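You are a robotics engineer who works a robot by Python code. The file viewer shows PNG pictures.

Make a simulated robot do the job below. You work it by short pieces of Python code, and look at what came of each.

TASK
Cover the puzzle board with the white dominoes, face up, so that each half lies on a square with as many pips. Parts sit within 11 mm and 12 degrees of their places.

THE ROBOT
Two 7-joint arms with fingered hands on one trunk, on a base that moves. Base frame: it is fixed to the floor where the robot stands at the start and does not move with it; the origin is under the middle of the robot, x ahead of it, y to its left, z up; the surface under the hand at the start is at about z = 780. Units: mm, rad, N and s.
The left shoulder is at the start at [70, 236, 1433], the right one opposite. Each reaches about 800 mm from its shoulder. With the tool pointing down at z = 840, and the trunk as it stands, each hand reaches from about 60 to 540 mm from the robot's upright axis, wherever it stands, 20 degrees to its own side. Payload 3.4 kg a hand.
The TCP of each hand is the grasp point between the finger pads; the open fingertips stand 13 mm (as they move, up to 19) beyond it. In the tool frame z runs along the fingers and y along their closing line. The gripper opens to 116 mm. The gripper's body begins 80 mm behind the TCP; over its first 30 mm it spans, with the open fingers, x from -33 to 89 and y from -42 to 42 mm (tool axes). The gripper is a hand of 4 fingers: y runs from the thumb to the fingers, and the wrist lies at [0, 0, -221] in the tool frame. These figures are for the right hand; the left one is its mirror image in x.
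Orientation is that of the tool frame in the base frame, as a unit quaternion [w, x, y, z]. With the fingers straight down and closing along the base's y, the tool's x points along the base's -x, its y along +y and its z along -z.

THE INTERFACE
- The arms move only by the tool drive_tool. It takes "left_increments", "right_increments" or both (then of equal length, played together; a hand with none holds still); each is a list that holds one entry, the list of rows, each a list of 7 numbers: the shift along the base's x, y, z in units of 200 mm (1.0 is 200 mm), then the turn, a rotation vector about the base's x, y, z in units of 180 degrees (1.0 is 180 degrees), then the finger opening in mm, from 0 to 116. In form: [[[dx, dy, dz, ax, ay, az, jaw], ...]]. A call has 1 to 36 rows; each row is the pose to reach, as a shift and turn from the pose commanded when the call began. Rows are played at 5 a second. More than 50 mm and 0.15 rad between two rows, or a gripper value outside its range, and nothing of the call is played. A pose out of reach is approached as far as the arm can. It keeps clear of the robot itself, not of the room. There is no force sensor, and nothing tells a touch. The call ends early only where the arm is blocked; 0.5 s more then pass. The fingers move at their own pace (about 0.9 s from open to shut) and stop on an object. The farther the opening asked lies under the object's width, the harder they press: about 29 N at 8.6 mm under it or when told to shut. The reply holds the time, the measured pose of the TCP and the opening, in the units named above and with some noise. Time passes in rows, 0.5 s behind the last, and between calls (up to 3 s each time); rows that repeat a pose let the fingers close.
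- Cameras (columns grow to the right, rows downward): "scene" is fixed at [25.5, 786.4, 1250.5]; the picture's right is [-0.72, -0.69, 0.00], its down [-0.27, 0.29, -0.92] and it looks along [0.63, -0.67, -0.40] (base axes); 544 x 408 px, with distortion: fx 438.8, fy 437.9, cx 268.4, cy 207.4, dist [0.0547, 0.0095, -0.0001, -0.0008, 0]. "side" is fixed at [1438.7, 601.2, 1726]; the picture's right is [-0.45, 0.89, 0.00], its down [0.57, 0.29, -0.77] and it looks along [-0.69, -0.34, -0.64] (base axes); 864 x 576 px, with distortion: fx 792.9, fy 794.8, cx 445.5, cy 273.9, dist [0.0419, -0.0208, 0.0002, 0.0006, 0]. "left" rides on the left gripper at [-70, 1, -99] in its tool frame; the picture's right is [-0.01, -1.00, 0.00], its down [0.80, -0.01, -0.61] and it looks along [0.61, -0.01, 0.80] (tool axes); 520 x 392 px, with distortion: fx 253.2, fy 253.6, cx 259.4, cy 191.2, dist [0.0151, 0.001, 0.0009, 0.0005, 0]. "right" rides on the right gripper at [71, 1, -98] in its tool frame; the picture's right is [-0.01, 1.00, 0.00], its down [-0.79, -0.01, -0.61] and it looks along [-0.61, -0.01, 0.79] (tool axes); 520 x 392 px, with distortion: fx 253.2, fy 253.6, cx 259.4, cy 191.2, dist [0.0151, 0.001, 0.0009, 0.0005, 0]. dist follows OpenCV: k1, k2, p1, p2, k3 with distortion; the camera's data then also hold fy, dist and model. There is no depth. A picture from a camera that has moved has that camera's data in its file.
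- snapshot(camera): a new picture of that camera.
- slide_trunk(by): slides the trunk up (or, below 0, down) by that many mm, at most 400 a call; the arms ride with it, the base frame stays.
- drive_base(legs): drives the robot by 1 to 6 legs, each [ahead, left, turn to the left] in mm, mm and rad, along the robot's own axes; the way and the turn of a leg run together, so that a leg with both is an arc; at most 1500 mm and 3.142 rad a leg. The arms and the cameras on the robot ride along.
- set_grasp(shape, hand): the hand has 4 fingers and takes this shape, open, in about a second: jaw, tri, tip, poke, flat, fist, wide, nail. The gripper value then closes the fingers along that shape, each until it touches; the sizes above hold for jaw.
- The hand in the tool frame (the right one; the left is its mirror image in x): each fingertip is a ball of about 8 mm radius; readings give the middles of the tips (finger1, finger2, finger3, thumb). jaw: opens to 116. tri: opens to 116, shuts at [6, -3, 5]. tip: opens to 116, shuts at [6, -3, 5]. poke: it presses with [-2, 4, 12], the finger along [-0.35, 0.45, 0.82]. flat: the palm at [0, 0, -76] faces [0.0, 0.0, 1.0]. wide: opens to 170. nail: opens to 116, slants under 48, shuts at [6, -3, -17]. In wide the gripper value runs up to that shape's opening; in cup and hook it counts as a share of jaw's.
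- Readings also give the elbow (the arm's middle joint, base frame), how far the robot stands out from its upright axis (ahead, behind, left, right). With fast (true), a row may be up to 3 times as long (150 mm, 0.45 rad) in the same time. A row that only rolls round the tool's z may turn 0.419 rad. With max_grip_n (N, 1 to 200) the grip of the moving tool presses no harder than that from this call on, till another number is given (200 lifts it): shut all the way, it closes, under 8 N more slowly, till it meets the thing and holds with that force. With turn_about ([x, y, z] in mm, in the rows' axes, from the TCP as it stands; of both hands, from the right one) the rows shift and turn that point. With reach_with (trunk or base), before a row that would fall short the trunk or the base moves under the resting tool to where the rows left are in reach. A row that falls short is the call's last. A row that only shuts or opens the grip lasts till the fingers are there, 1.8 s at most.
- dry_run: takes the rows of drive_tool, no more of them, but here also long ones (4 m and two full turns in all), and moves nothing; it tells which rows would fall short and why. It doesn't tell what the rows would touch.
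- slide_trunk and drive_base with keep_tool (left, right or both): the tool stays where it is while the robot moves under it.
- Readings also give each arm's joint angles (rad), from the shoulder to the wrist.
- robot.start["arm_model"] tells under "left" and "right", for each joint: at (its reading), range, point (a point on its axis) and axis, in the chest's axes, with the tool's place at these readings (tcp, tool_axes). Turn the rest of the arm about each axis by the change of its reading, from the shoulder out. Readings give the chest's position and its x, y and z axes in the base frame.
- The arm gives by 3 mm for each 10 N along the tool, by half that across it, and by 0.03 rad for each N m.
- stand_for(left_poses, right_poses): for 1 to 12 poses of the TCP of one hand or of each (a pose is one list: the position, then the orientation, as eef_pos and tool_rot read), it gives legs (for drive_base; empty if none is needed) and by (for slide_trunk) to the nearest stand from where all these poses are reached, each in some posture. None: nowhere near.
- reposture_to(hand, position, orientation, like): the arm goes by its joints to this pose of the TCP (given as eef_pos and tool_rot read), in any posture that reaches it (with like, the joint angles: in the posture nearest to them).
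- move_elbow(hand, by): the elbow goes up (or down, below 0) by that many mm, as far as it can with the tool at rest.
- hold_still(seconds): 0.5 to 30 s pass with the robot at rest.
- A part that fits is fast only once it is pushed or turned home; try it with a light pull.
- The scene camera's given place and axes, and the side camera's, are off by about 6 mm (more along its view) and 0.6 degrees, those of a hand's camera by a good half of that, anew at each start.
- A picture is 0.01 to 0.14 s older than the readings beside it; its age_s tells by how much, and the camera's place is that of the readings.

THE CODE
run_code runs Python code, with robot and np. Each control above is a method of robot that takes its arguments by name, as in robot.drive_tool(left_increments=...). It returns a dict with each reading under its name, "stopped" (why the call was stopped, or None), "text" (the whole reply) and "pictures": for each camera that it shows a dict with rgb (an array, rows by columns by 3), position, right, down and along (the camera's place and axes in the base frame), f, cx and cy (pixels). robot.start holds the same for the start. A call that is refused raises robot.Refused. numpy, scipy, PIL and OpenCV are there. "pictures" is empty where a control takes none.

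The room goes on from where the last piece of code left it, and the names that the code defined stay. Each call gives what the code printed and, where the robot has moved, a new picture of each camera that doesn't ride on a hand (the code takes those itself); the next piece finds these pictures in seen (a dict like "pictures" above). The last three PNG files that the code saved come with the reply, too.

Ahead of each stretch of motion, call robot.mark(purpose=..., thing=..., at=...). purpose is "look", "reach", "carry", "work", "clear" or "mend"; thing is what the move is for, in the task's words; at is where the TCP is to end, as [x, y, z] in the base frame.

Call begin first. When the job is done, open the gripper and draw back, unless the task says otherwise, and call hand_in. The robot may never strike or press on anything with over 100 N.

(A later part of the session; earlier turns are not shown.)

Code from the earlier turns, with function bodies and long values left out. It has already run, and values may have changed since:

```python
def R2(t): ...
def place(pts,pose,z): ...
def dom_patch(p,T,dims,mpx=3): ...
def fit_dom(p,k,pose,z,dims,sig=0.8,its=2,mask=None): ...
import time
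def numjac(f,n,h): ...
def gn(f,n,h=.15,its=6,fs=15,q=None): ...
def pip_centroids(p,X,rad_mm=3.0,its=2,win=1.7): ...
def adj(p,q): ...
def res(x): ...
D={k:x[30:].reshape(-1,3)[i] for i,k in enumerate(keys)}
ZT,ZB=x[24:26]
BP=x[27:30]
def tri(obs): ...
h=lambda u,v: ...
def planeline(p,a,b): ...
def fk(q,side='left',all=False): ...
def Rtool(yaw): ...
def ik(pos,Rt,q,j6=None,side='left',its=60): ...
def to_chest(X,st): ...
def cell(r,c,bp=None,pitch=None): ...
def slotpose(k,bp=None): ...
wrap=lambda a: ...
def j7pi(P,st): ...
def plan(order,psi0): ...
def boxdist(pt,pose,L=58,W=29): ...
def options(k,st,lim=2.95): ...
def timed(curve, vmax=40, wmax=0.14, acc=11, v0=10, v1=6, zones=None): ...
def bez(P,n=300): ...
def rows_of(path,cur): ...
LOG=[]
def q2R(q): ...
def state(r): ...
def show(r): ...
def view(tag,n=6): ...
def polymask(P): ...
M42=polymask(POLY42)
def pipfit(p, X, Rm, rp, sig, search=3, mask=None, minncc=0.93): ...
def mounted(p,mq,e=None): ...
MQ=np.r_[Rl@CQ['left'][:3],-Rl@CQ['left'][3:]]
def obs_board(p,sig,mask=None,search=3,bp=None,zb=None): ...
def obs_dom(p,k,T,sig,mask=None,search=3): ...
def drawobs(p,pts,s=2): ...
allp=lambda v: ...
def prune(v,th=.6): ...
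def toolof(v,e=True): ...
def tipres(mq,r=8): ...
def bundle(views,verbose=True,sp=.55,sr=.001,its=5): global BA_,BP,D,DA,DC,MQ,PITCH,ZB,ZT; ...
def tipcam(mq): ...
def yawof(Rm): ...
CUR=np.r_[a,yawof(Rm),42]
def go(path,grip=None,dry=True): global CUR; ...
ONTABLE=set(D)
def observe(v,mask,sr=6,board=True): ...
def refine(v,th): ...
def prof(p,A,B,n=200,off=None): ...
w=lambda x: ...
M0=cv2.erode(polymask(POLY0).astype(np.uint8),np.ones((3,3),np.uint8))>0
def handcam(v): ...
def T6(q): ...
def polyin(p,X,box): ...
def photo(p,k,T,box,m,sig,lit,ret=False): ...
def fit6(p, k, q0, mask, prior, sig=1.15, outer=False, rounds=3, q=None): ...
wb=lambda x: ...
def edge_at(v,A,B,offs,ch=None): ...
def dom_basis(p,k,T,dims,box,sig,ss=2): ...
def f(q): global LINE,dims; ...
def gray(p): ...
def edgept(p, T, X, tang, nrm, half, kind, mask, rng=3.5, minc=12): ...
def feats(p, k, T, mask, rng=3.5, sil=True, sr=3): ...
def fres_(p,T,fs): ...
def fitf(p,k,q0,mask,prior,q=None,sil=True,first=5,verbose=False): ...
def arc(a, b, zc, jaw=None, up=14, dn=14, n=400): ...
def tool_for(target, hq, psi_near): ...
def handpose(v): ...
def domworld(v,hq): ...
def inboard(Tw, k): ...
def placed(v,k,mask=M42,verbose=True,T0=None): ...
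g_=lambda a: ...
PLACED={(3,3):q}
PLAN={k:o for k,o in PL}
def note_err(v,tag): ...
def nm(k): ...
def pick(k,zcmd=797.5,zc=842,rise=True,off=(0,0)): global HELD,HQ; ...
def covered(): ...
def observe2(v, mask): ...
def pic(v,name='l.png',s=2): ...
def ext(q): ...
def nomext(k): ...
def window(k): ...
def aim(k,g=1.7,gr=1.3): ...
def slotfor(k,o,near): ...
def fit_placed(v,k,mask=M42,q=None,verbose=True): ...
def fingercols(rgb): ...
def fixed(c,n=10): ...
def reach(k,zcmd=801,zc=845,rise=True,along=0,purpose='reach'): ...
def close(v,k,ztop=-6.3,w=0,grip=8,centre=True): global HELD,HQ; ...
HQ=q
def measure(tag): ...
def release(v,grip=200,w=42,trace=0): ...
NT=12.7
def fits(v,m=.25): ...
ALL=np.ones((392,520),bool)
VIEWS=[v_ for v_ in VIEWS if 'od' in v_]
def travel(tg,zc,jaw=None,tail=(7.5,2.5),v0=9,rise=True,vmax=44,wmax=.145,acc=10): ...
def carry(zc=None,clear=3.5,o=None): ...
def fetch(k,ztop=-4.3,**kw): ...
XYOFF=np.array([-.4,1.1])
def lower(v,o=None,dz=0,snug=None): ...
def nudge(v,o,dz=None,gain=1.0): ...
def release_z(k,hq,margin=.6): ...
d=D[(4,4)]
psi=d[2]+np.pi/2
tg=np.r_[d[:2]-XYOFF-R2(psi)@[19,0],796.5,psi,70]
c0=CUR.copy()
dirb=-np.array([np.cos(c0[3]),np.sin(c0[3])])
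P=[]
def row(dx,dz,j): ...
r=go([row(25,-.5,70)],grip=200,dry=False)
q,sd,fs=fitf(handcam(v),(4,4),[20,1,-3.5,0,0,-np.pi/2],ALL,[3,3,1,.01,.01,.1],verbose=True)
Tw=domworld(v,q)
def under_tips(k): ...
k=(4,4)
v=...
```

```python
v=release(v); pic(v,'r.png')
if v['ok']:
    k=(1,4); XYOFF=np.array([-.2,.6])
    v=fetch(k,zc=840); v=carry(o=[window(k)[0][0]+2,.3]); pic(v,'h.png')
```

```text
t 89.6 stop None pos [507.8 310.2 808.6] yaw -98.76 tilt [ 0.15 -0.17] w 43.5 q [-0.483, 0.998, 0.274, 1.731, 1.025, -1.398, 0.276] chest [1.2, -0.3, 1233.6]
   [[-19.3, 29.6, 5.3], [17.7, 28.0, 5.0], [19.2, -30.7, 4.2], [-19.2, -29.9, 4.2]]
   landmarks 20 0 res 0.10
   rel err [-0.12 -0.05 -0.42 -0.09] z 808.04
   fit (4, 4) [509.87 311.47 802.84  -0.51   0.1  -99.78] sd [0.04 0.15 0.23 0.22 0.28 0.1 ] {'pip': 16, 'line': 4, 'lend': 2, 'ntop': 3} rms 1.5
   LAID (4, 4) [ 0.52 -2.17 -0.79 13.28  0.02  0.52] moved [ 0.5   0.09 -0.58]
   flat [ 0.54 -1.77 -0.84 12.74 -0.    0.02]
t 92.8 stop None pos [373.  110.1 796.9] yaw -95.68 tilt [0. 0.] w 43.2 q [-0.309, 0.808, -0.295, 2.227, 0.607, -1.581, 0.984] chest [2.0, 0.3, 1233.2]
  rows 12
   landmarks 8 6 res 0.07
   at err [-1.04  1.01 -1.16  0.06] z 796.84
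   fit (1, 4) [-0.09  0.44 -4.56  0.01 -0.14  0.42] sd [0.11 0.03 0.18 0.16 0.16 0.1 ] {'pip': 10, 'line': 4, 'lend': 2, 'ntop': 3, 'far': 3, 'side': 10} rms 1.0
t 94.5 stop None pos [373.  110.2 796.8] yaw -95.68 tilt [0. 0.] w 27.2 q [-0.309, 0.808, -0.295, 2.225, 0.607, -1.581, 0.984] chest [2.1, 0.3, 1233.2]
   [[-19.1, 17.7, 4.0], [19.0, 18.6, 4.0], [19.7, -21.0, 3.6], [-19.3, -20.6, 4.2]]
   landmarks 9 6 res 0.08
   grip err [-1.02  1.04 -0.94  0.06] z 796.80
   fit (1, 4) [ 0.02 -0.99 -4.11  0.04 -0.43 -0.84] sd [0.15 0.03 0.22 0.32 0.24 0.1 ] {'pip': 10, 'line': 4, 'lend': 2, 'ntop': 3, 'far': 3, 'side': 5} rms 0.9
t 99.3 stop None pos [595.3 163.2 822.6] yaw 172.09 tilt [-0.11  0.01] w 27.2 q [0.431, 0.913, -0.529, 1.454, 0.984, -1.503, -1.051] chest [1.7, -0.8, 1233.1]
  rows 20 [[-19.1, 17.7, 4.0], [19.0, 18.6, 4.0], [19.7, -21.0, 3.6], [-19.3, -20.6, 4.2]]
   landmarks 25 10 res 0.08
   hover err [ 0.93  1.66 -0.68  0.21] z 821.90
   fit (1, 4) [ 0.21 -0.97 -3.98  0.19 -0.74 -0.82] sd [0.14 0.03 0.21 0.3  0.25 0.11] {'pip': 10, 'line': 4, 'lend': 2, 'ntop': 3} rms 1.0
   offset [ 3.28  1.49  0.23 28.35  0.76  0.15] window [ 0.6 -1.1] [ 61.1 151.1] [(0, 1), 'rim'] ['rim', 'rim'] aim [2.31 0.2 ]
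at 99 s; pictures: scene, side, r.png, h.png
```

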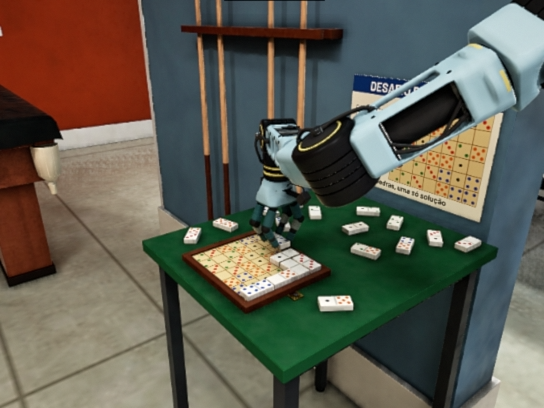

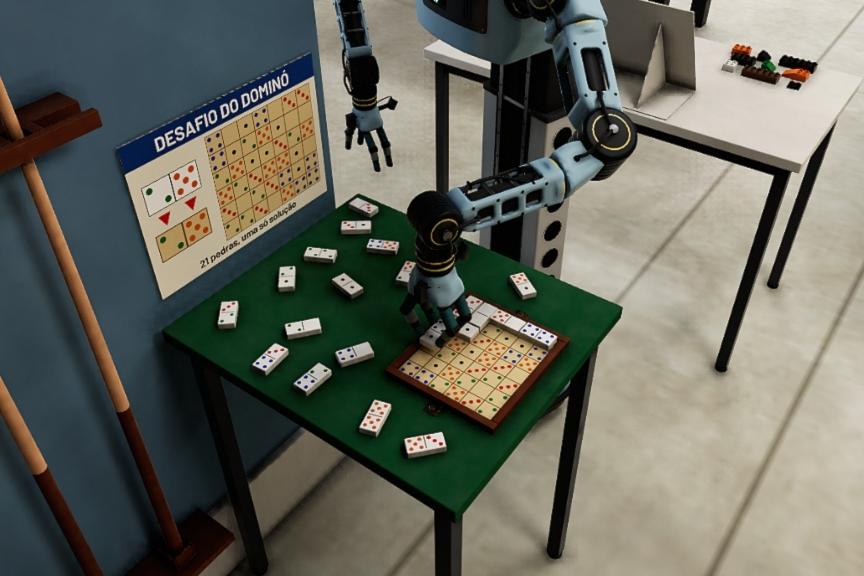

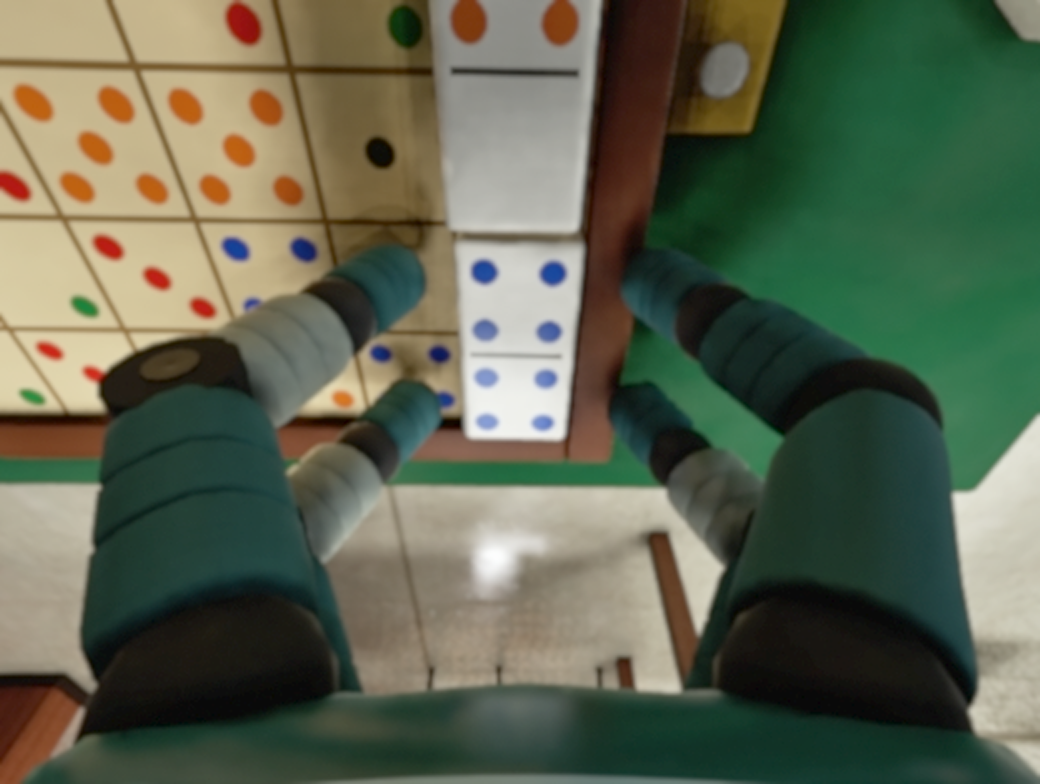

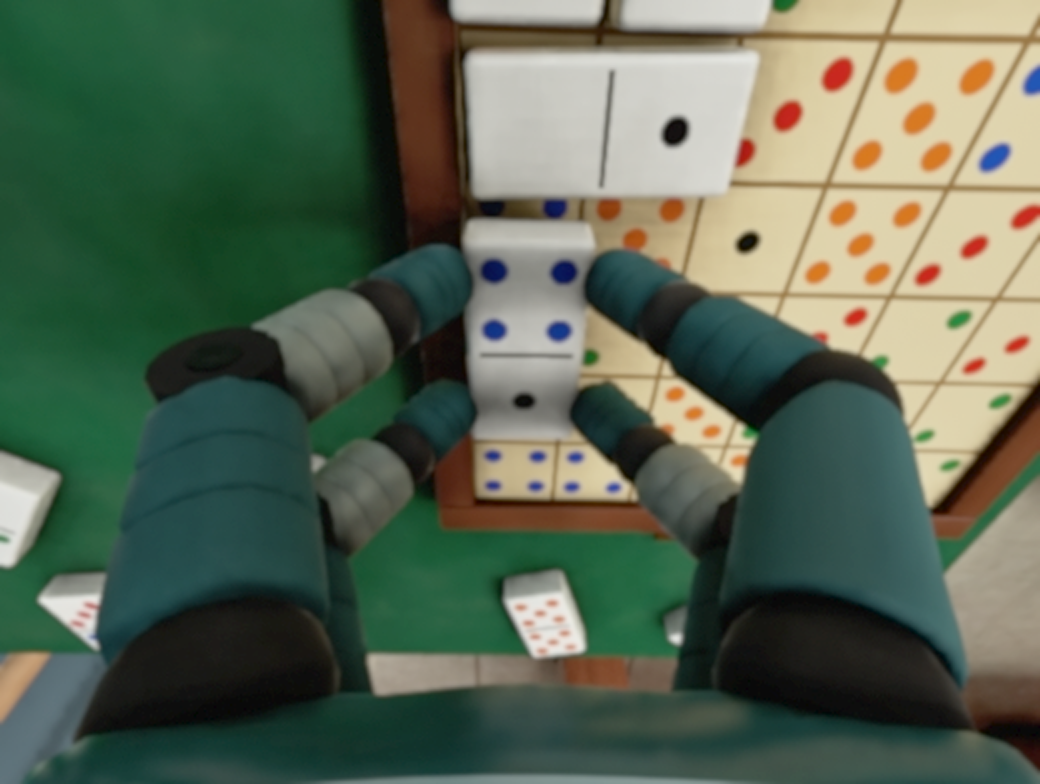

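```python
v=lower(v,o=[2.6,1.2],snug=[-1.2,1.2]); pic(v,'d.png')
if v['ok'] and v['o'][1]>-.9:
    v=release(v); pic(v)
    def refit(v,ks,mask=M42,shift=(0,0)):
        p=mounted(v,MQ,v['e']); gray(p)
        for k_ in ks:
            best=None
            for f in(0,.5,1):
                qs=PLACED[k_].copy(); qs[:2]+=R2(BP[2])@shift*f; qs[2]=ZB+NT; qs[3:5]=0
                q,sd,fs=fitf(p,k_,qs,mask,[4,4,.1,.002,.002,.05],sil=False,first=4)
                if sd is None or sd[:2].max()>.5: continue
                n=(np.abs(fres_(p,T6(q),fs))/np.array([f_[4] for f_ in fs])<3).sum()
                if best is None or n>best[0]: best=(n,q,sd)
            if best and best[0]>=5: PLACED[k_]=best[1]; print('   now',k_,np.round(inboard(T6(best[1]),k_)[:3],2),best[0],np.round(best[2][[0,1,5]],2))
            else: print('   unseen',k_)
    refit(v,[(0,1)],shift=(-2.5,0))
```

```text
lower by 13.5 to 808.4
t 101.1 stop None pos [590.3 163.  808.4] yaw 171.51 tilt [-0.11  0.12] w 27.2 q [0.408, 0.904, -0.539, 1.447, 0.974, -1.473, -1.056] chest [1.7, -0.8, 1233.1]
   landmarks 24 11 res 0.08
   down err [ 0.62  0.77 -0.53 -0.06] z 808.51
   fit (1, 4) [ 0.16 -0.97 -4.03  0.22 -0.79 -0.83] sd [0.13 0.03 0.2  0.3  0.24 0.11] {'pip': 10, 'line': 4, 'lend': 2, 'ntop': 3} rms 0.9
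   offset [-1.32  0.28 -0.28 14.92  0.84  0.13] window [ 0.6 -1.1] [ 61.1 151.1] [(0, 1), 'rim'] ['rim', 'rim'] aim [2.31 0.2 ]
t 102.1 stop None pos [590.1 163.  808.7] yaw 171.51 tilt [-0.11  0.12] w 43.3 q [0.408, 0.904, -0.539, 1.447, 0.974, -1.475, -1.056] chest [1.6, -0.8, 1233.1]
   [[-19.0, 29.3, 4.6], [19.1, 28.2, 3.4], [19.3, -29.1, 4.1], [-19.2, -28.9, 4.1]]
   landmarks 25 9 res 0.08
   rel err [ 0.32  0.79 -0.18 -0.05] z 808.87
   fit (1, 4) [590.9  164.34 802.61  -0.35   0.26 170.69] sd [0.15 0.03 0.24 0.43 0.29 0.1 ] {'pip': 10, 'line': 4, 'lend': 2, 'ntop': 3} rms 1.3
   LAID (1, 4) [-1.52  0.23 -0.34 13.05  0.2   0.39] moved [-0.19 -0.04 -0.06]
   flat [-1.32  0.29 -0.31 12.76 -0.    0.01]
   now (0, 1) [ 0.66  2.26 -0.22] 8 [0.07 0.03 0.23]
at 102 s; pictures: scene, side, d.png, l.png
```

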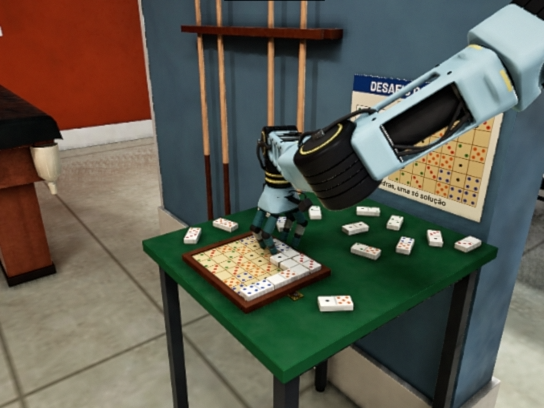

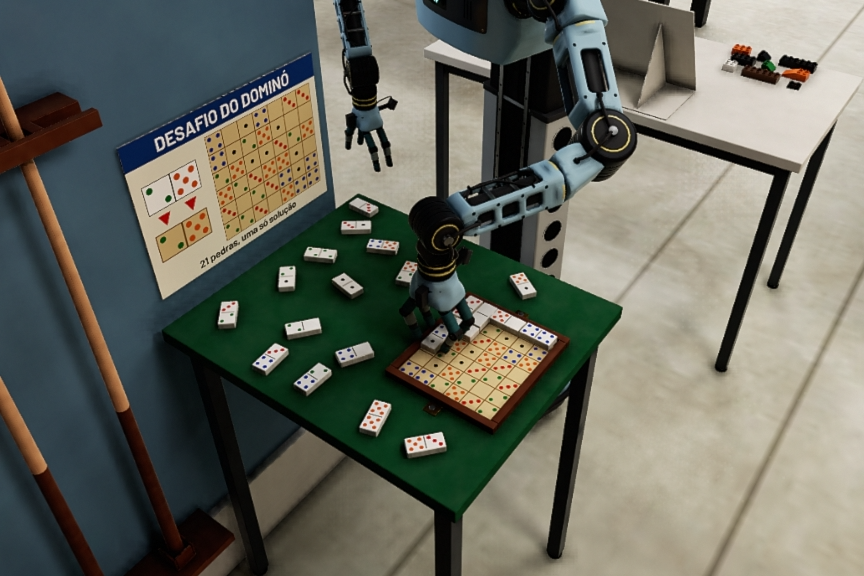

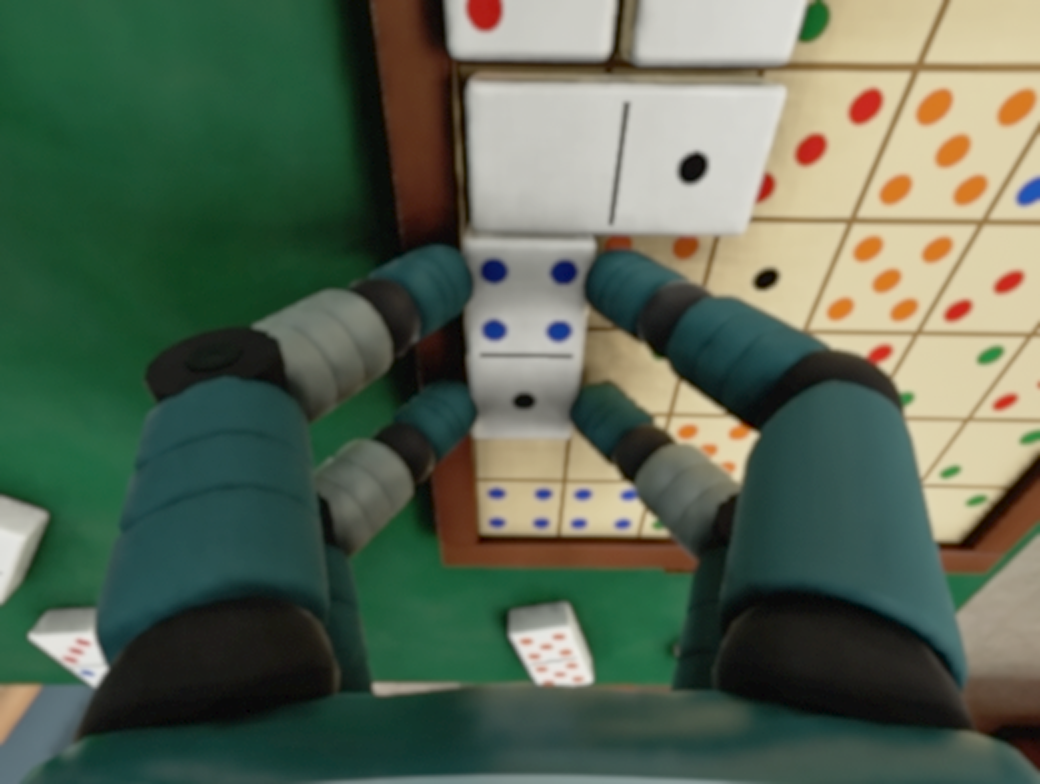

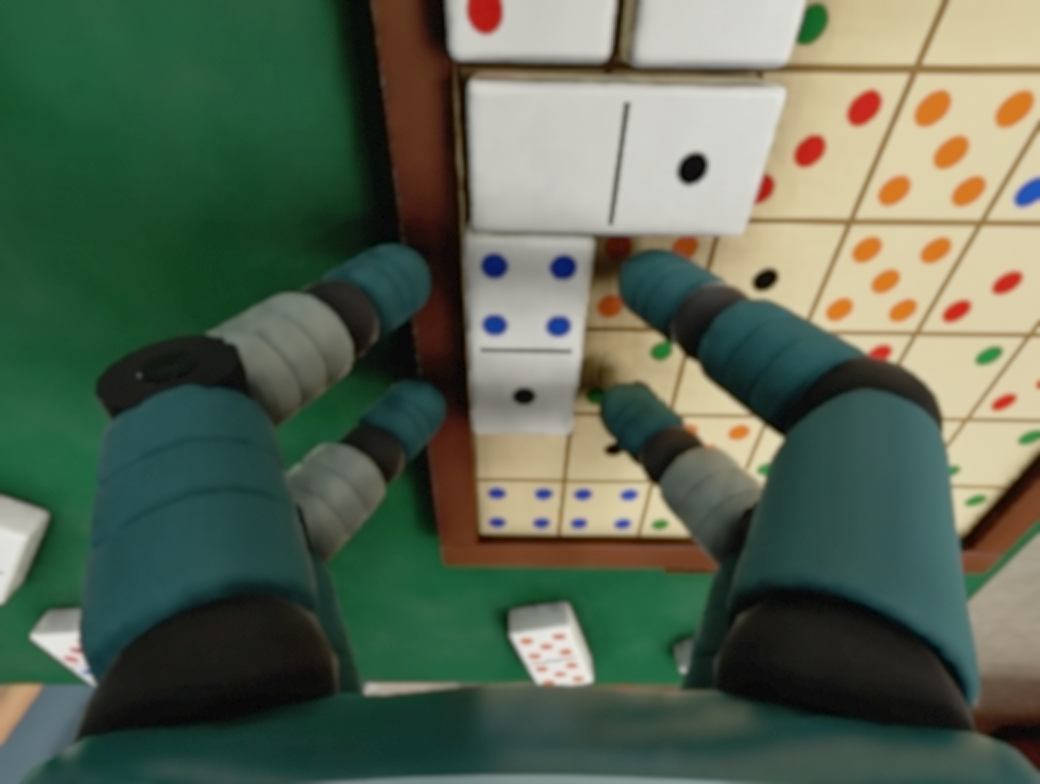

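```python
NEAR=[(4,5),(0,3),(2,2),(0,4),(1,3),(1,5),(1,1)]; FAR=[(3,5),(2,4),(2,3),(5,5),(3,4),(1,2),(0,2),(2,5)]
ORD=NEAR+FAR
c,_,PL=plan(ORD,CUR[3])
for k,o in PL: PLAN[k]=o; print(k,np.round(np.degrees(o[:2])),np.round(o[2:],2))
t0=time.time()
use=[v_ for v_ in VIEWS if 'od' in v_ and len(allp(v_))>=12 and not v_['tag'].startswith(('down','rel','nudge','grip'))]
old=(BP.copy(),ZB,ZT,MQ.copy(),{k:D[k].copy() for k in D}); print(len(use))
keepD={k:D[k].copy() for k in((0,5),(4,4),(1,4))}
bundle(use,its=4); print(time.time()-t0)
for k in ORD: print(k,np.round((D[k]-old[4][k])*[1,1,57.3],1),end=' ')
```

```text
(4, 5) [ -74. -189.] [ 1.81 -1.46]
(0, 3) [-280.   -9.] [-1.46  1.58]
(2, 2) [ -73. -189.] [ 1.58 -1.95]
(0, 4) [-219. -189.] [-2.03 -1.31]
(1, 3) [-241.  -99.] [-0.97  0.21]
(1, 5) [-133.  -99.] [-0.1   0.36]
(1, 1) [-111.  -99.] [0.73 0.27]
(3, 5) [-50. -99.] [0.95 0.28]
(2, 4) [-11. -99.] [2.2  0.48]
(2, 3) [-147.   -9.] [-0.    1.97]
(5, 5) [ 7. -9.] [2.21 1.9 ]
(3, 4) [  -4. -189.] [ 2.4  -1.35]
(1, 2) [-147. -189.] [ 0.56 -1.01]
(0, 2) [ -47. -189.] [ 1.95 -1.32]
(2, 5) [-172.  -99.] [0.23 0.4 ]
16
Traceback (most recent call last):
  File "code59", line 10, in <module>
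    bundle(use,its=4); print(time.time()-t0)
    ~~~~~~^^^^^^^^^^^
  File "code21", line 45, in bundle
    sd=np.sqrt(np.diag(np.linalg.inv(H)))
                       ~~~~~~~~~~~~~^^^
numpy.linalg.LinAlgError: Singular matrix
at 102 s; pictures: none, as the robot has not moved
```

```python
_inv=np.linalg.inv
def rebundle():
    global PLACED
    use=[v_ for v_ in VIEWS if 'od' in v_ and len(allp(v_))>=12 and not v_['tag'].startswith(('down','rel','nudge','grip'))]
    bp0,zb0=BP.copy(),ZB; d0={k:D[k].copy() for k in D}
    np.linalg.inv=lambda H:_inv(H+1e-6*np.eye(len(H)))
    try: bundle(use,its=4)
    finally: np.linalg.inv=_inv
    for k,q in PLACED.items():
        q=q.copy(); q[:2]=BP[:2]+R2(BP[2]-bp0[2])@(q[:2]-bp0[:2]); q[5]+=BP[2]-bp0[2]; q[2]+=ZB-zb0; PLACED[k]=q
    print('board moved',BP-bp0,ZB-zb0)
    for k in ONTABLE: print(k,np.round((D[k]-d0[k])*[1,1,57.3],1),end=' ')
rebundle(); print(tipcam(MQ)['position'],tipcam(old[3])['position'])
```

```text
mount [-0.3611 -0.3151  2.3654  0.0018  0.0012 -0.0011] sd [0.1591 0.2277 0.4098 0.0003 0.0008 0.001 ]
BP,ZB,ZT,pitch,ba,dc,da [589.001 239.897  -0.157 789.297 792.27   30.001   0.271  14.473   7.548] sd [0.18  0.198 0.001 0.462 0.463 0.017 0.    0.013 0.009]
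hover44 24 rms px 0.11 [ 0.23  0.91 -0.03] [-0.2 -1.2 -0. ]
at01 23 rms px 0.15 [-0.13 -0.36 -0.04] [ 0.2 -0.6 -0.4]
hover01 37 rms px 0.13 [ 0.18 -0.43 -0.34] [-0.8  0.1 -0.6]
hover44 22 rms px 0.11 [-0.38 -0.16  1.13] [ 0.9 -1.1 -0.1]
at14 14 rms px 0.15 [-0.01  0.76 -0.92] [-0.2 -0.8  1.1]
hover14 35 rms px 0.14 [ 0.37 -0.37 -1.6 ] [-2.  -1.4  0.2]
board moved [-0.23574917 -0.39160305 -0.00026175] -0.26914168308394437
(2, 4) [-0.2 -0.4 -0. ] (1, 2) [-0.2 -0.3  0. ] (0, 4) [-0.2 -0.4 -0. ] (3, 4) [-0.1 -0.2 -0.2] (1, 5) [-0.2 -0.4 -0.2] (0, 2) [-0.2 -0.3  0. ] (2, 2) [-0.2 -0.3  0. ] (2, 5) [-0.2 -0.4  0. ] (1, 3) [-0.1 -0.3  0. ] (3, 5) [-0.2 -0.4 -0. ] (5, 5) [-0.2 -0.5 -0. ] (1, 1) [-0.2 -0.3  0. ] (0, 3) [-0.1 -0.3  0. ] (2, 3) [-0.2 -0.3 -0. ] (4, 5) [-0.1 -0.4  0. ] [-69.11307953   0.95022557 -97.12799279] [-69.45433314   1.01293631 -97.6028693 ]
at 102 s; pictures: none, as the robot has not moved
```

```python
def release_z(k,hq,margin=.6):
    return max(under_tips(k)+13.5+margin,ZB+NT+.4-hq[2])
def fetch(k,ztop=-4.6,**kw):
    v=reach(k,zcmd=ZT+5.6,**kw)
    q=v['hq']
    if v['n']<10 or abs(q[0])>5 or abs(q[1])>4: pic(v); raise RuntimeError('check the pick')
    v=close(v,k,ztop=ztop)
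    w=LOG[-1]['left_width']
    if not(22<w<28.5) or not(-5.1<HQ[2]<-1.5): pic(v); raise RuntimeError('check the grip')
    return v
DB=np.array([0,.8])
def put(k,entry,final=None,long=True,go_on=True):
    v=carry(o=np.array(entry,float)); pic(v,'h.png')
    if not v['ok']: raise RuntimeError('check the hover')
    b=R2(-BP[2])@DB*(1 if long else .5)
    v=lower(v,o=np.array(entry)+b,snug=None if final is None else np.array(final)+b); pic(v,'d.png')
    if not v['ok']: raise RuntimeError('check the lowering')
    return v
def rimok(v,m=.1):
    o=v['o']; e=nomext(HELD); half=(e[1]-e[0])[::-1]/2*abs(np.radians(o[2]))
    lo=np.array([-105.1,-90.1])-e[0]; hi=np.array([105.1,90.1])-e[1]
    return ((o[:2]-half-lo>m)&(hi-o[:2]-half>m)).all()
k=(4,5); print(window(k))
v=fetch(k); v=put(k,[1,-.5],[-1.2,-.5])
if rimok(v): v=release(v); pic(v); refit(v,[(4,4)],shift=(-1,0))
```

```text
(array([ -1.06762752, -89.70417118]), array([121.1,   1.1]), [(4, 4), (0, 1)], ['rim', 'rim'])
t 107.4 stop None pos [404.4 -51.1 796.8] yaw -73.74 tilt [0.07 0.09] w 43.7 q [0.162, 0.279, -0.569, 1.836, 0.33, -1.81, 1.354] chest [2.2, -2.2, 1231.9]
  rows 21
   landmarks 0 2 res 0.02
   at err [-1.02 -0.22 -0.57 -0.04] z 797.30
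   fit (4, 5) [ -0.51   1.01  -5.1   -0.04  -0.22 180.22] sd [0.11 0.02 0.17 0.15 0.16 0.06] {'pip': 18, 'line': 4, 'lend': 2, 'ntop': 3, 'far': 3, 'side': 10} rms 0.8
t 108.7 stop None pos [404.6 -51.1 797.7] yaw -73.74 tilt [0.07 0.09] w 25.4 q [0.162, 0.279, -0.567, 1.833, 0.33, -1.808, 1.351] chest [2.3, -2.2, 1231.9]
   [[-18.5, 19.9, 3.7], [18.5, 19.8, 3.6], [19.2, -20.5, 4.8], [-18.9, -20.0, 3.7]]
   landmarks 0 1 res 0.00
   grip err [-0.94  0.09 -0.56 -0.06] z 796.81
   fit (4, 5) [ -0.15   0.02  -4.23  -0.32  -0.34 180.04] sd [0.18 0.03 0.27 0.28 0.23 0.09] {'pip': 16, 'line': 4, 'lend': 2, 'ntop': 3, 'far': 3, 'side': 5} rms 1.1
t 114.5 stop None pos [556.4 320.6 822.1] yaw 171.05 tilt [-0.11  0.01] w 25.4 q [-0.223, 1.251, -0.063, 1.534, 1.257, -1.276, -1.304] chest [2.5, -1.4, 1233.2]
  rows 24 [[-18.5, 19.9, 3.7], [18.3, 18.8, 3.8], [18.7, -20.3, 3.6], [-18.9, -20.0, 3.7]]
   landmarks 15 4 res 0.08
   hover err [ 0.03  0.52 -0.06  0.02] z 822.37
   fit (4, 5) [  0.09  -0.    -3.79  -0.51  -0.68 179.96] sd [0.15 0.02 0.22 0.28 0.24 0.09] {'pip': 16, 'line': 4, 'lend': 2, 'ntop': 3} rms 1.6
   offset [ 0.92 -0.45 -0.06 29.28  0.74 -0.56] window [ -1.1 -89.7] [121.1   1.1] [(4, 4), (0, 1)] ['rim', 'rim'] aim [ 0.63 -1.1 ]
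  lower by 15.0 to 807.4
t 116.4 stop None pos [554.6 321.7 808.4] yaw 171.05 tilt [0.12 0.11] w 25.6 q [-0.201, 1.222, -0.098, 1.51, 1.225, -1.257, -1.312] chest [2.1, -1.8, 1233.2]
   landmarks 15 1 res 0.07
   down err [ 0.67 -0.41  1.25 -0.06] z 808.71
   fit (4, 5) [  0.12   0.1   -3.68  -0.61  -0.59 179.8 ] sd [0.16 0.02 0.23 0.3  0.23 0.09] {'pip': 16, 'line': 4, 'lend': 2, 'ntop': 3} rms 1.5
   offset [-0.53 -0.59 -0.24 15.73  0.45 -0.89] window [ -1.1 -89.7] [121.1   1.1] [(4, 4), (0, 1)] ['rim', 'rim'] aim [ 0.63 -1.1 ]
t 117.8 stop None pos [554.5 323.2 806.3] yaw 171.05 tilt [0.02 0.23] w 36.0 q [-0.201, 1.22, -0.099, 1.504, 1.227, -1.257, -1.316] chest [2.2, -1.2, 1233.2]
   [[-18.9, 20.2, 2.4], [18.6, 19.2, 3.0], [18.8, -26.3, 4.4], [-19.0, -25.9, 3.5]]
   landmarks 14 1 res 0.08
   rel err [-0.43  1.04 -0.26 -0.05] z 807.20
   fit (4, 5) [555.26 321.09 803.18  -0.28   0.82  -9.65] sd [0.15 0.03 0.22 0.36 0.27 0.06] {'pip': 18, 'line': 4, 'ntop': 3} rms 1.2
   LAID (4, 5) [-1.11 -0.14 -0.65 13.88  0.76  0.41] moved [-0.58  0.46 -0.41]
   flat [-0.63 -0.1  -0.62 13.3   0.02  0.01]
   now (4, 4) [ 0.52 -1.61 -0.85] 22 [0.03 0.03 0.07]
at 118 s; pictures: scene, side, h.png, d.png, l.png
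```

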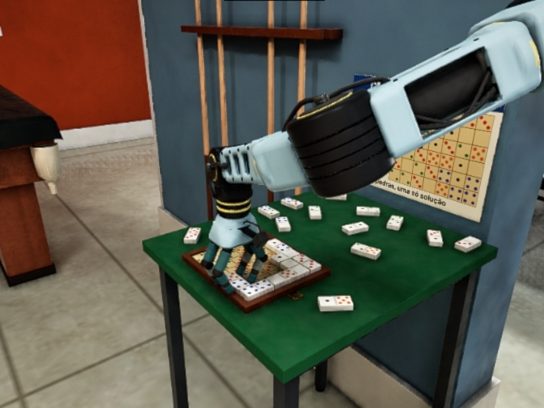

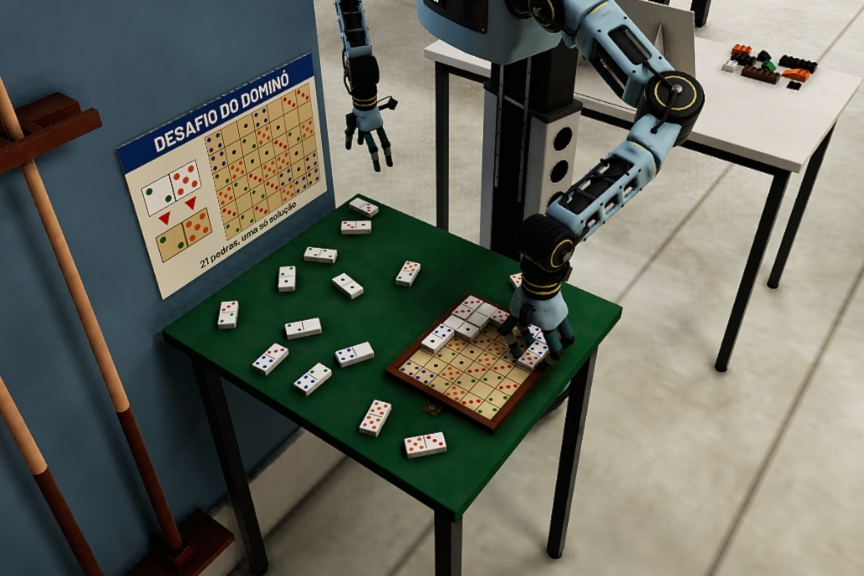

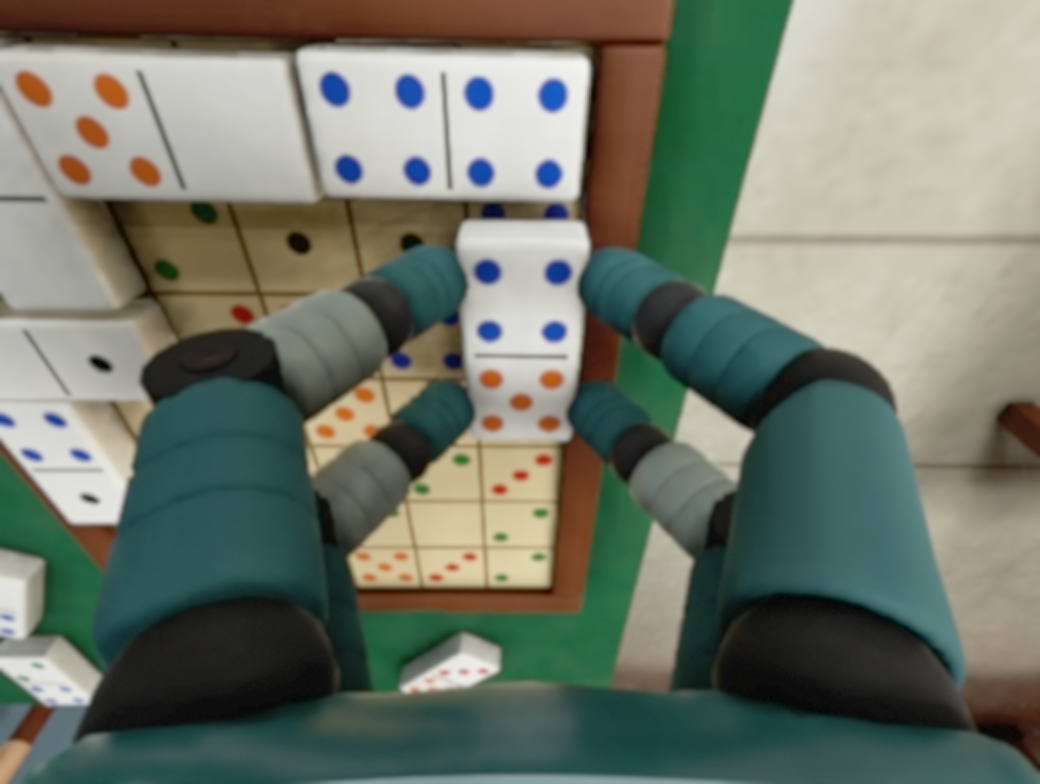

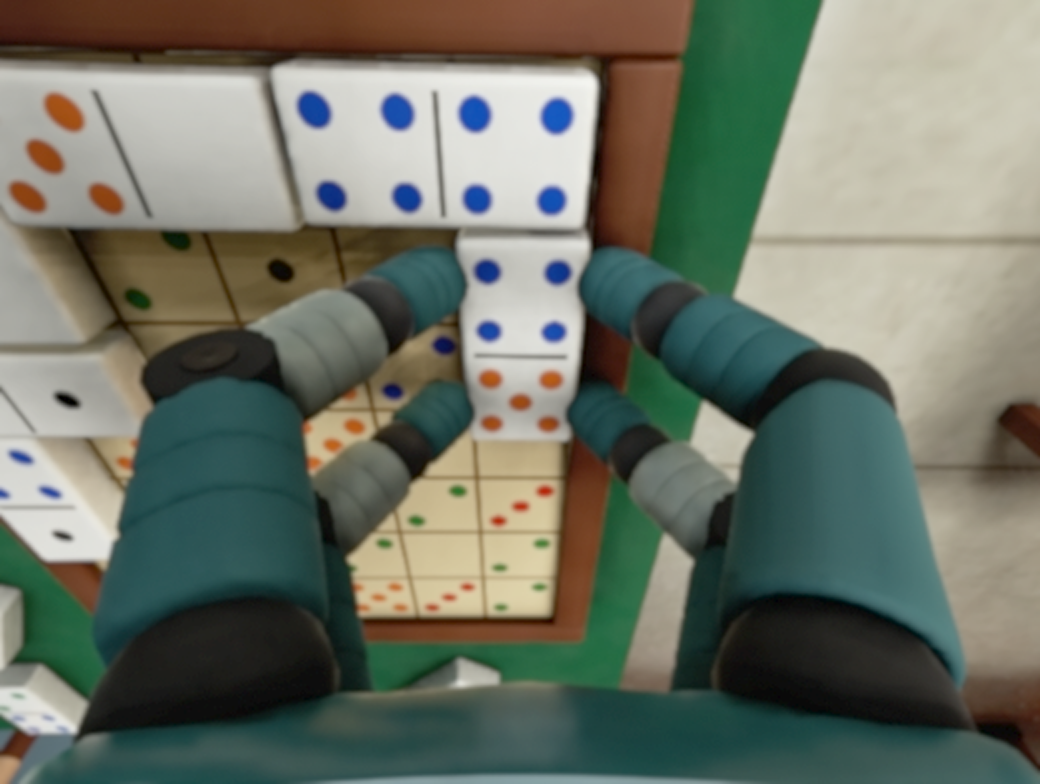

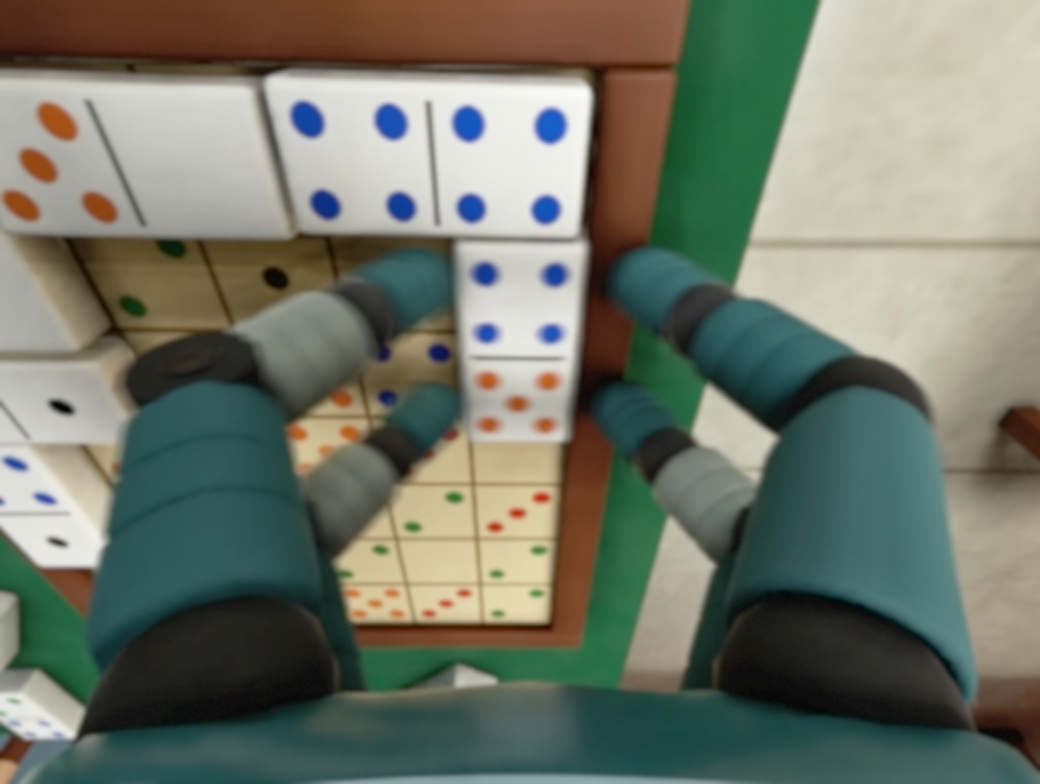

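```python
def release_z(k,hq,margin=.6):
    return max(under_tips(k)+15.2+margin,ZB+NT+.4-hq[2])
def reach(k,zcmd=801,zc=845,rise=True,along=0,purpose='reach',wide=False):
    d=D[k]; psi=PLAN[k][0]+wrap(2*(d[2]-PLAN[k][0]))/2
    tg=np.r_[d[:2]-XYOFF+R2(psi)@[along,0],zcmd,psi,42]
    P=travel(tg,zc,v0=7)
    if wide: P[:3,4]=47; P[3,4]=45
    robot.mark(purpose=purpose,thing=nm(k),at=[round(d[0]),round(d[1]),797])
    r=go(P); print('  rows',len(P))
    ONTABLE.discard(k)
    v=view('at%d%d'%k,8); observe2(v,M42); note_err(v,'at')
    y0=wrap(d[2]-psi); y0=0 if abs(y0)<1.5 else np.pi
    a,Rm=toolof(v); x0=R2(-psi)@(d[:2]-a[:2])
    q,sd,fs=fitf(handcam(v),k,[x0[0],x0[1],ZT-a[2],0,0,y0],M42,[2,2,.8,.003,.003,.04],verbose=True)
    v['hq']=q; v['n']=len(fs); return v
def close(v,k,ztop=-6.3,w=0,grip=8,centre=True):
    global HQ,HELD
    q=v['hq']; tg=CUR.copy(); tg[2]+=q[2]-ztop
    if abs(q[1])>1: tg[:2]+=R2(CUR[3])@[0,q[1]]
    x0=q[0]
    if centre and abs(q[0])>1.5: tg[:2]+=R2(CUR[3])@[q[0],0]; x0=0
    a=tg.copy(); a[4]=35; b=tg.copy(); b[4]=w
    r=go([a,b],grip=grip,dry=False); print('  ',r['left_fingertips']); HELD=k
    v=view('grip%d%d'%k,8); observe2(v,M0); note_err(v,'grip')
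    HQ,sd,fs=fitf(handcam(v),k,[x0,0,ztop+.4,0,0,np.round(q[5]/np.pi)*np.pi],M0,[2,1.5,.8,.008,.008,.04],verbose=True)
    return v
k=(0,3); v=reach(k,zcmd=ZT+5.6,zc=848,wide=True); pic(v)
print(LOG[-1]['left_elbow'])
```

```text
t 122.8 stop None pos [ 307.3 -153.   797.9] yaw 79.29 tilt [-0.23  0.1 ] w 41.8 q [0.543, 0.229, -1.192, 1.707, 0.593, -1.695, -1.679] chest [1.2, -1.7, 1232.8]
  rows 19
   landmarks 0 3 res 0.08
   at err [-0.6  -0.34 -0.34 -0.03] z 797.53
   fit (0, 3) [ 0.88 -0.34 -5.27 -0.04  0.06 -0.12] sd [0.11 0.04 0.19 0.17 0.15 0.13] {'pip': 6, 'line': 4, 'lend': 2, 'ntop': 3, 'far': 3, 'side': 10} rms 0.8
[313.0, 150.9, 1009.2]
at 123 s; pictures: scene, side, l.png
```

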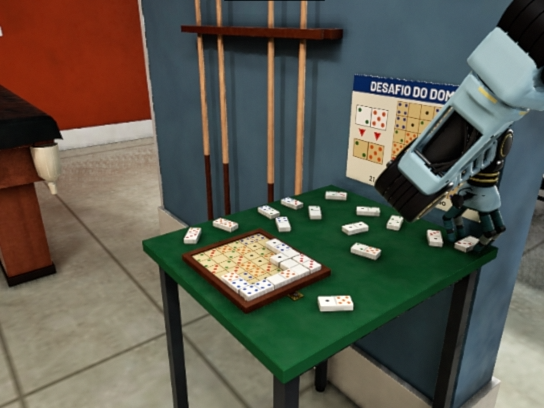

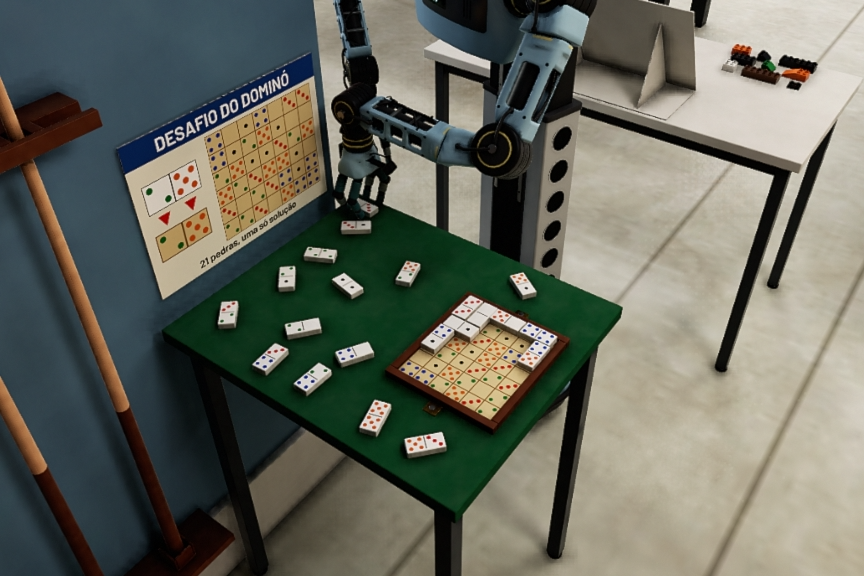

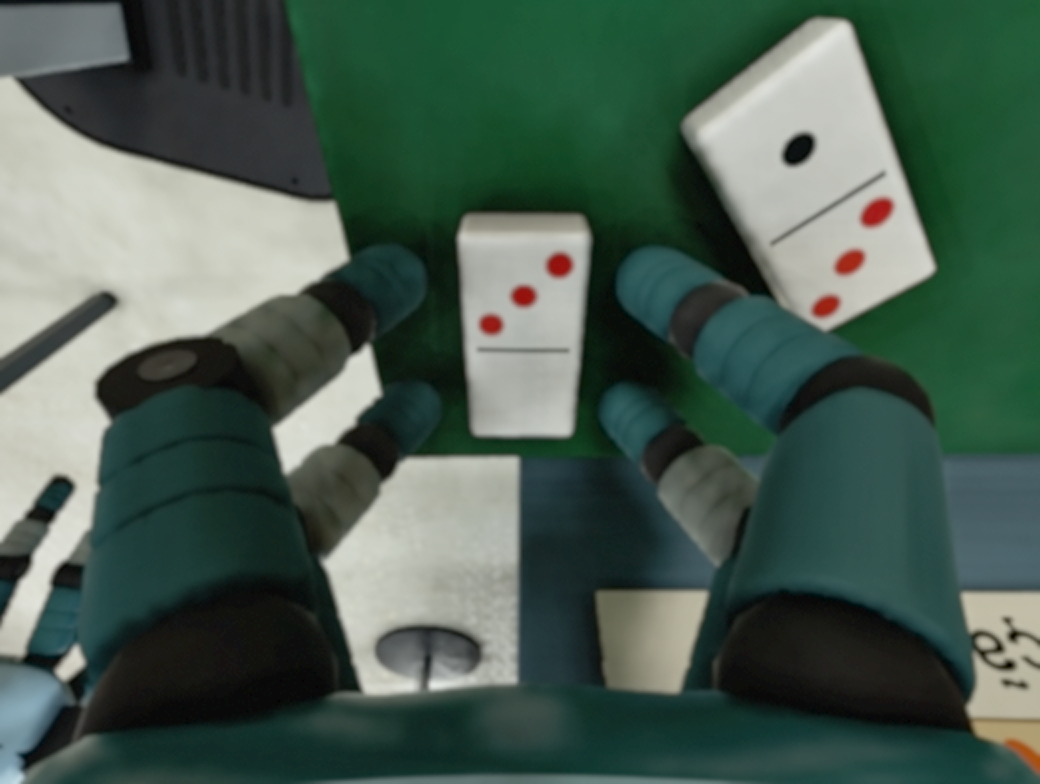

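```python
def carry(zc=None,clear=3.5,o=None):
    k=HELD; psi=PLAN[k][1]; sp=slotfor(k,aim(k) if o is None else o,psi+HQ[5]); t=tool_for(sp,HQ,psi)
    z=ZB+NT+clear+NT-HQ[2]
    tg=np.r_[t[:2]-XYOFF,z,t[2],CUR[4]]
    big=abs(tg[3]-CUR[3])>2.4
    P=travel(tg,zc or z+18,jaw=CUR[4],v0=7,vmax=34,wmax=.19 if big else .135,acc=6)
    robot.mark(purpose='carry',thing=nm(k),at=[round(t[0]),round(t[1]),round(release_z(k,HQ))])
    try: r=go(P)
    except robot.Refused as e:
        print('refused',e)
        P=travel(tg,zc or z+18,jaw=CUR[4],v0=7,vmax=34,wmax=.145,acc=6)
        if len(P)>36: go(P[:len(P)-12]); r=go(P[len(P)-12:])
        else: r=go(P)
    print('  rows',len(P),r['left_fingertips'])
    return measure('hover')
def put(k,entry,final=None,long=True,check=()):
    v=carry(o=np.array(entry,float)); pic(v,'h.png')
    if not v['ok']: raise RuntimeError('check the hover')
    if check:
        w0=window(k); mk=M0.copy(); mk[100:226,224:304]=False; refit(v,check,mask=mk); w1=window(k); print('   window now',np.round(w1[0],1),np.round(w1[1],1))
        e=np.array(entry)
        if ((e-w1[0]<.9)|(w1[1]-e<.9)).any(): raise RuntimeError('window changed')
    b=R2(-BP[2])@DB*(1 if long else .5)
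    v=lower(v,o=np.array(entry)+b,snug=None if final is None else np.array(final)+b); pic(v,'d.png')
    if not v['ok']: raise RuntimeError('check the lowering')
    return v
v=close(v,k,ztop=-4.6); assert -5.1<HQ[2]<-1.5
print(window(k)); v=put(k,[-.2,-.6],[-2,-.6],check=[(4,5)])
if rimok(v): v=release(v); pic(v); refit(v,[(4,5)],shift=(-1,0))
```

```text
t 124.5 stop None pos [ 307.4 -153.   796. ] yaw 79.29 tilt [-0.23  0.1 ] w 24.6 q [0.543, 0.229, -1.192, 1.703, 0.593, -1.693, -1.679] chest [1.3, -1.7, 1232.8]
   [[-18.8, 19.9, 3.5], [19.0, 19.6, 4.1], [19.0, -20.0, 4.0], [-18.7, -18.6, 3.8]]
   landmarks 0 4 res 0.05
   grip err [-0.12  0.13 -0.27 -0.1 ] z 796.92
   fit (0, 3) [ 0.19  0.2  -4.42 -0.27 -0.08  0.17] sd [0.16 0.04 0.24 0.34 0.25 0.17] {'pip': 6, 'line': 4, 'lend': 2, 'ntop': 3, 'far': 3, 'side': 5} rms 0.4
(array([  -2.48058405, -121.58600954]), array([61.1,  1.1]), [(4, 5), (1, 4)], ['rim', 'rim'])
refused row 5 steps farther than a row can; nothing moved
t 130.7 stop None pos [541.5 202.2 839.8] yaw -73.33 tilt [ 0.02 -0.16] w 24.5 q [0.079, 0.367, 0.295, 1.749, 0.349, -1.915, 0.517] chest [1.6, -1.4, 1233.9]
t 134.1 stop None pos [614.1 311.5 821.5] yaw -9.40 tilt [0.03 0.34] w 24.5 q [0.377, 0.391, 0.576, 1.236, 0.094, -1.761, 1.187] chest [2.1, -1.1, 1233.9]
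  rows 40 [[-18.8, 19.9, 3.5], [19.0, 19.6, 4.1], [19.0, -20.0, 4.0], [-18.7, -18.6, 3.8]]
   landmarks 22 0 res 0.14
   hover err [-0.63  0.67 -1.41 -0.28] z 821.20
   fit (0, 3) [ 0.03  0.3  -4.52 -0.34 -0.2   0.14] sd [0.14 0.05 0.21 0.3  0.28 0.18] {'pip': 6, 'line': 4, 'lend': 2, 'ntop': 3} rms 1.1
   offset [-0.79 -0.45 -0.31 27.39 -0.15 -0.05] window [  -2.5 -121.6] [61.1  1.1] [(4, 5), (1, 4)] ['rim', 'rim'] aim [-0.78 -1.1 ]
   now (4, 5) [-0.57  0.96  0.01] 18 [0.13 0.04 0.19]
   window now [  -2.6 -121.6] [61.1  1.1]
  lower by 12.1 to 809.1
t 135.4 stop None pos [613.1 312.7 809.3] yaw -8.83 tilt [0.03 0.34] w 24.5 q [0.374, 0.386, 0.578, 1.208, 0.091, -1.726, 1.192] chest [2.0, -1.1, 1233.9]
   landmarks 20 0 res 0.14
   down err [-0.02  0.26 -1.2  -0.1 ] z 809.31
   fit (0, 3) [ 0.05  0.3  -4.49 -0.34 -0.2   0.14] sd [0.13 0.05 0.21 0.3  0.28 0.18] {'pip': 6, 'line': 4, 'lend': 2, 'ntop': 3} rms 1.1
   offset [-1.45 -0.13  0.18 15.53 -0.08 -0.06] window [  -2.6 -121.6] [61.1  1.1] [(4, 5), (1, 4)] ['rim', 'rim'] aim [-0.87 -1.1 ]
t 136.4 stop None pos [613.1 312.5 809.5] yaw -8.83 tilt [0.03 0.34] w 42.0 q [0.374, 0.386, 0.578, 1.208, 0.091, -1.726, 1.192] chest [2.0, -1.1, 1233.9]
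   [[-18.7, 27.7, 5.1], [19.0, 29.8, 5.3], [19.2, -28.8, 4.0], [-18.4, -28.6, 5.1]]
   landmarks 21 0 res 0.11
   rel err [-0.2   0.11 -0.82 -0.11] z 809.69
   fit (0, 3) [613.76 311.31 802.24   0.33   0.05  -8.93] sd [0.28 0.11 0.44 0.72 0.59 0.32] {'pip': 6, 'line': 4, 'lend': 2, 'ntop': 3} rms 0.7
   LAID (0, 3) [-1.73 -0.56  0.07 12.94  0.1  -0.32] moved [-0.28 -0.44 -0.11]
   flat [-1.81 -0.62  0.17 12.76  0.01 -0.  ]
   now (4, 5) [-0.51  1.01 -0.07] 27 [0.13 0.03 0.1 ]
at 136 s; pictures: scene, side, h.png, d.png, l.png
```

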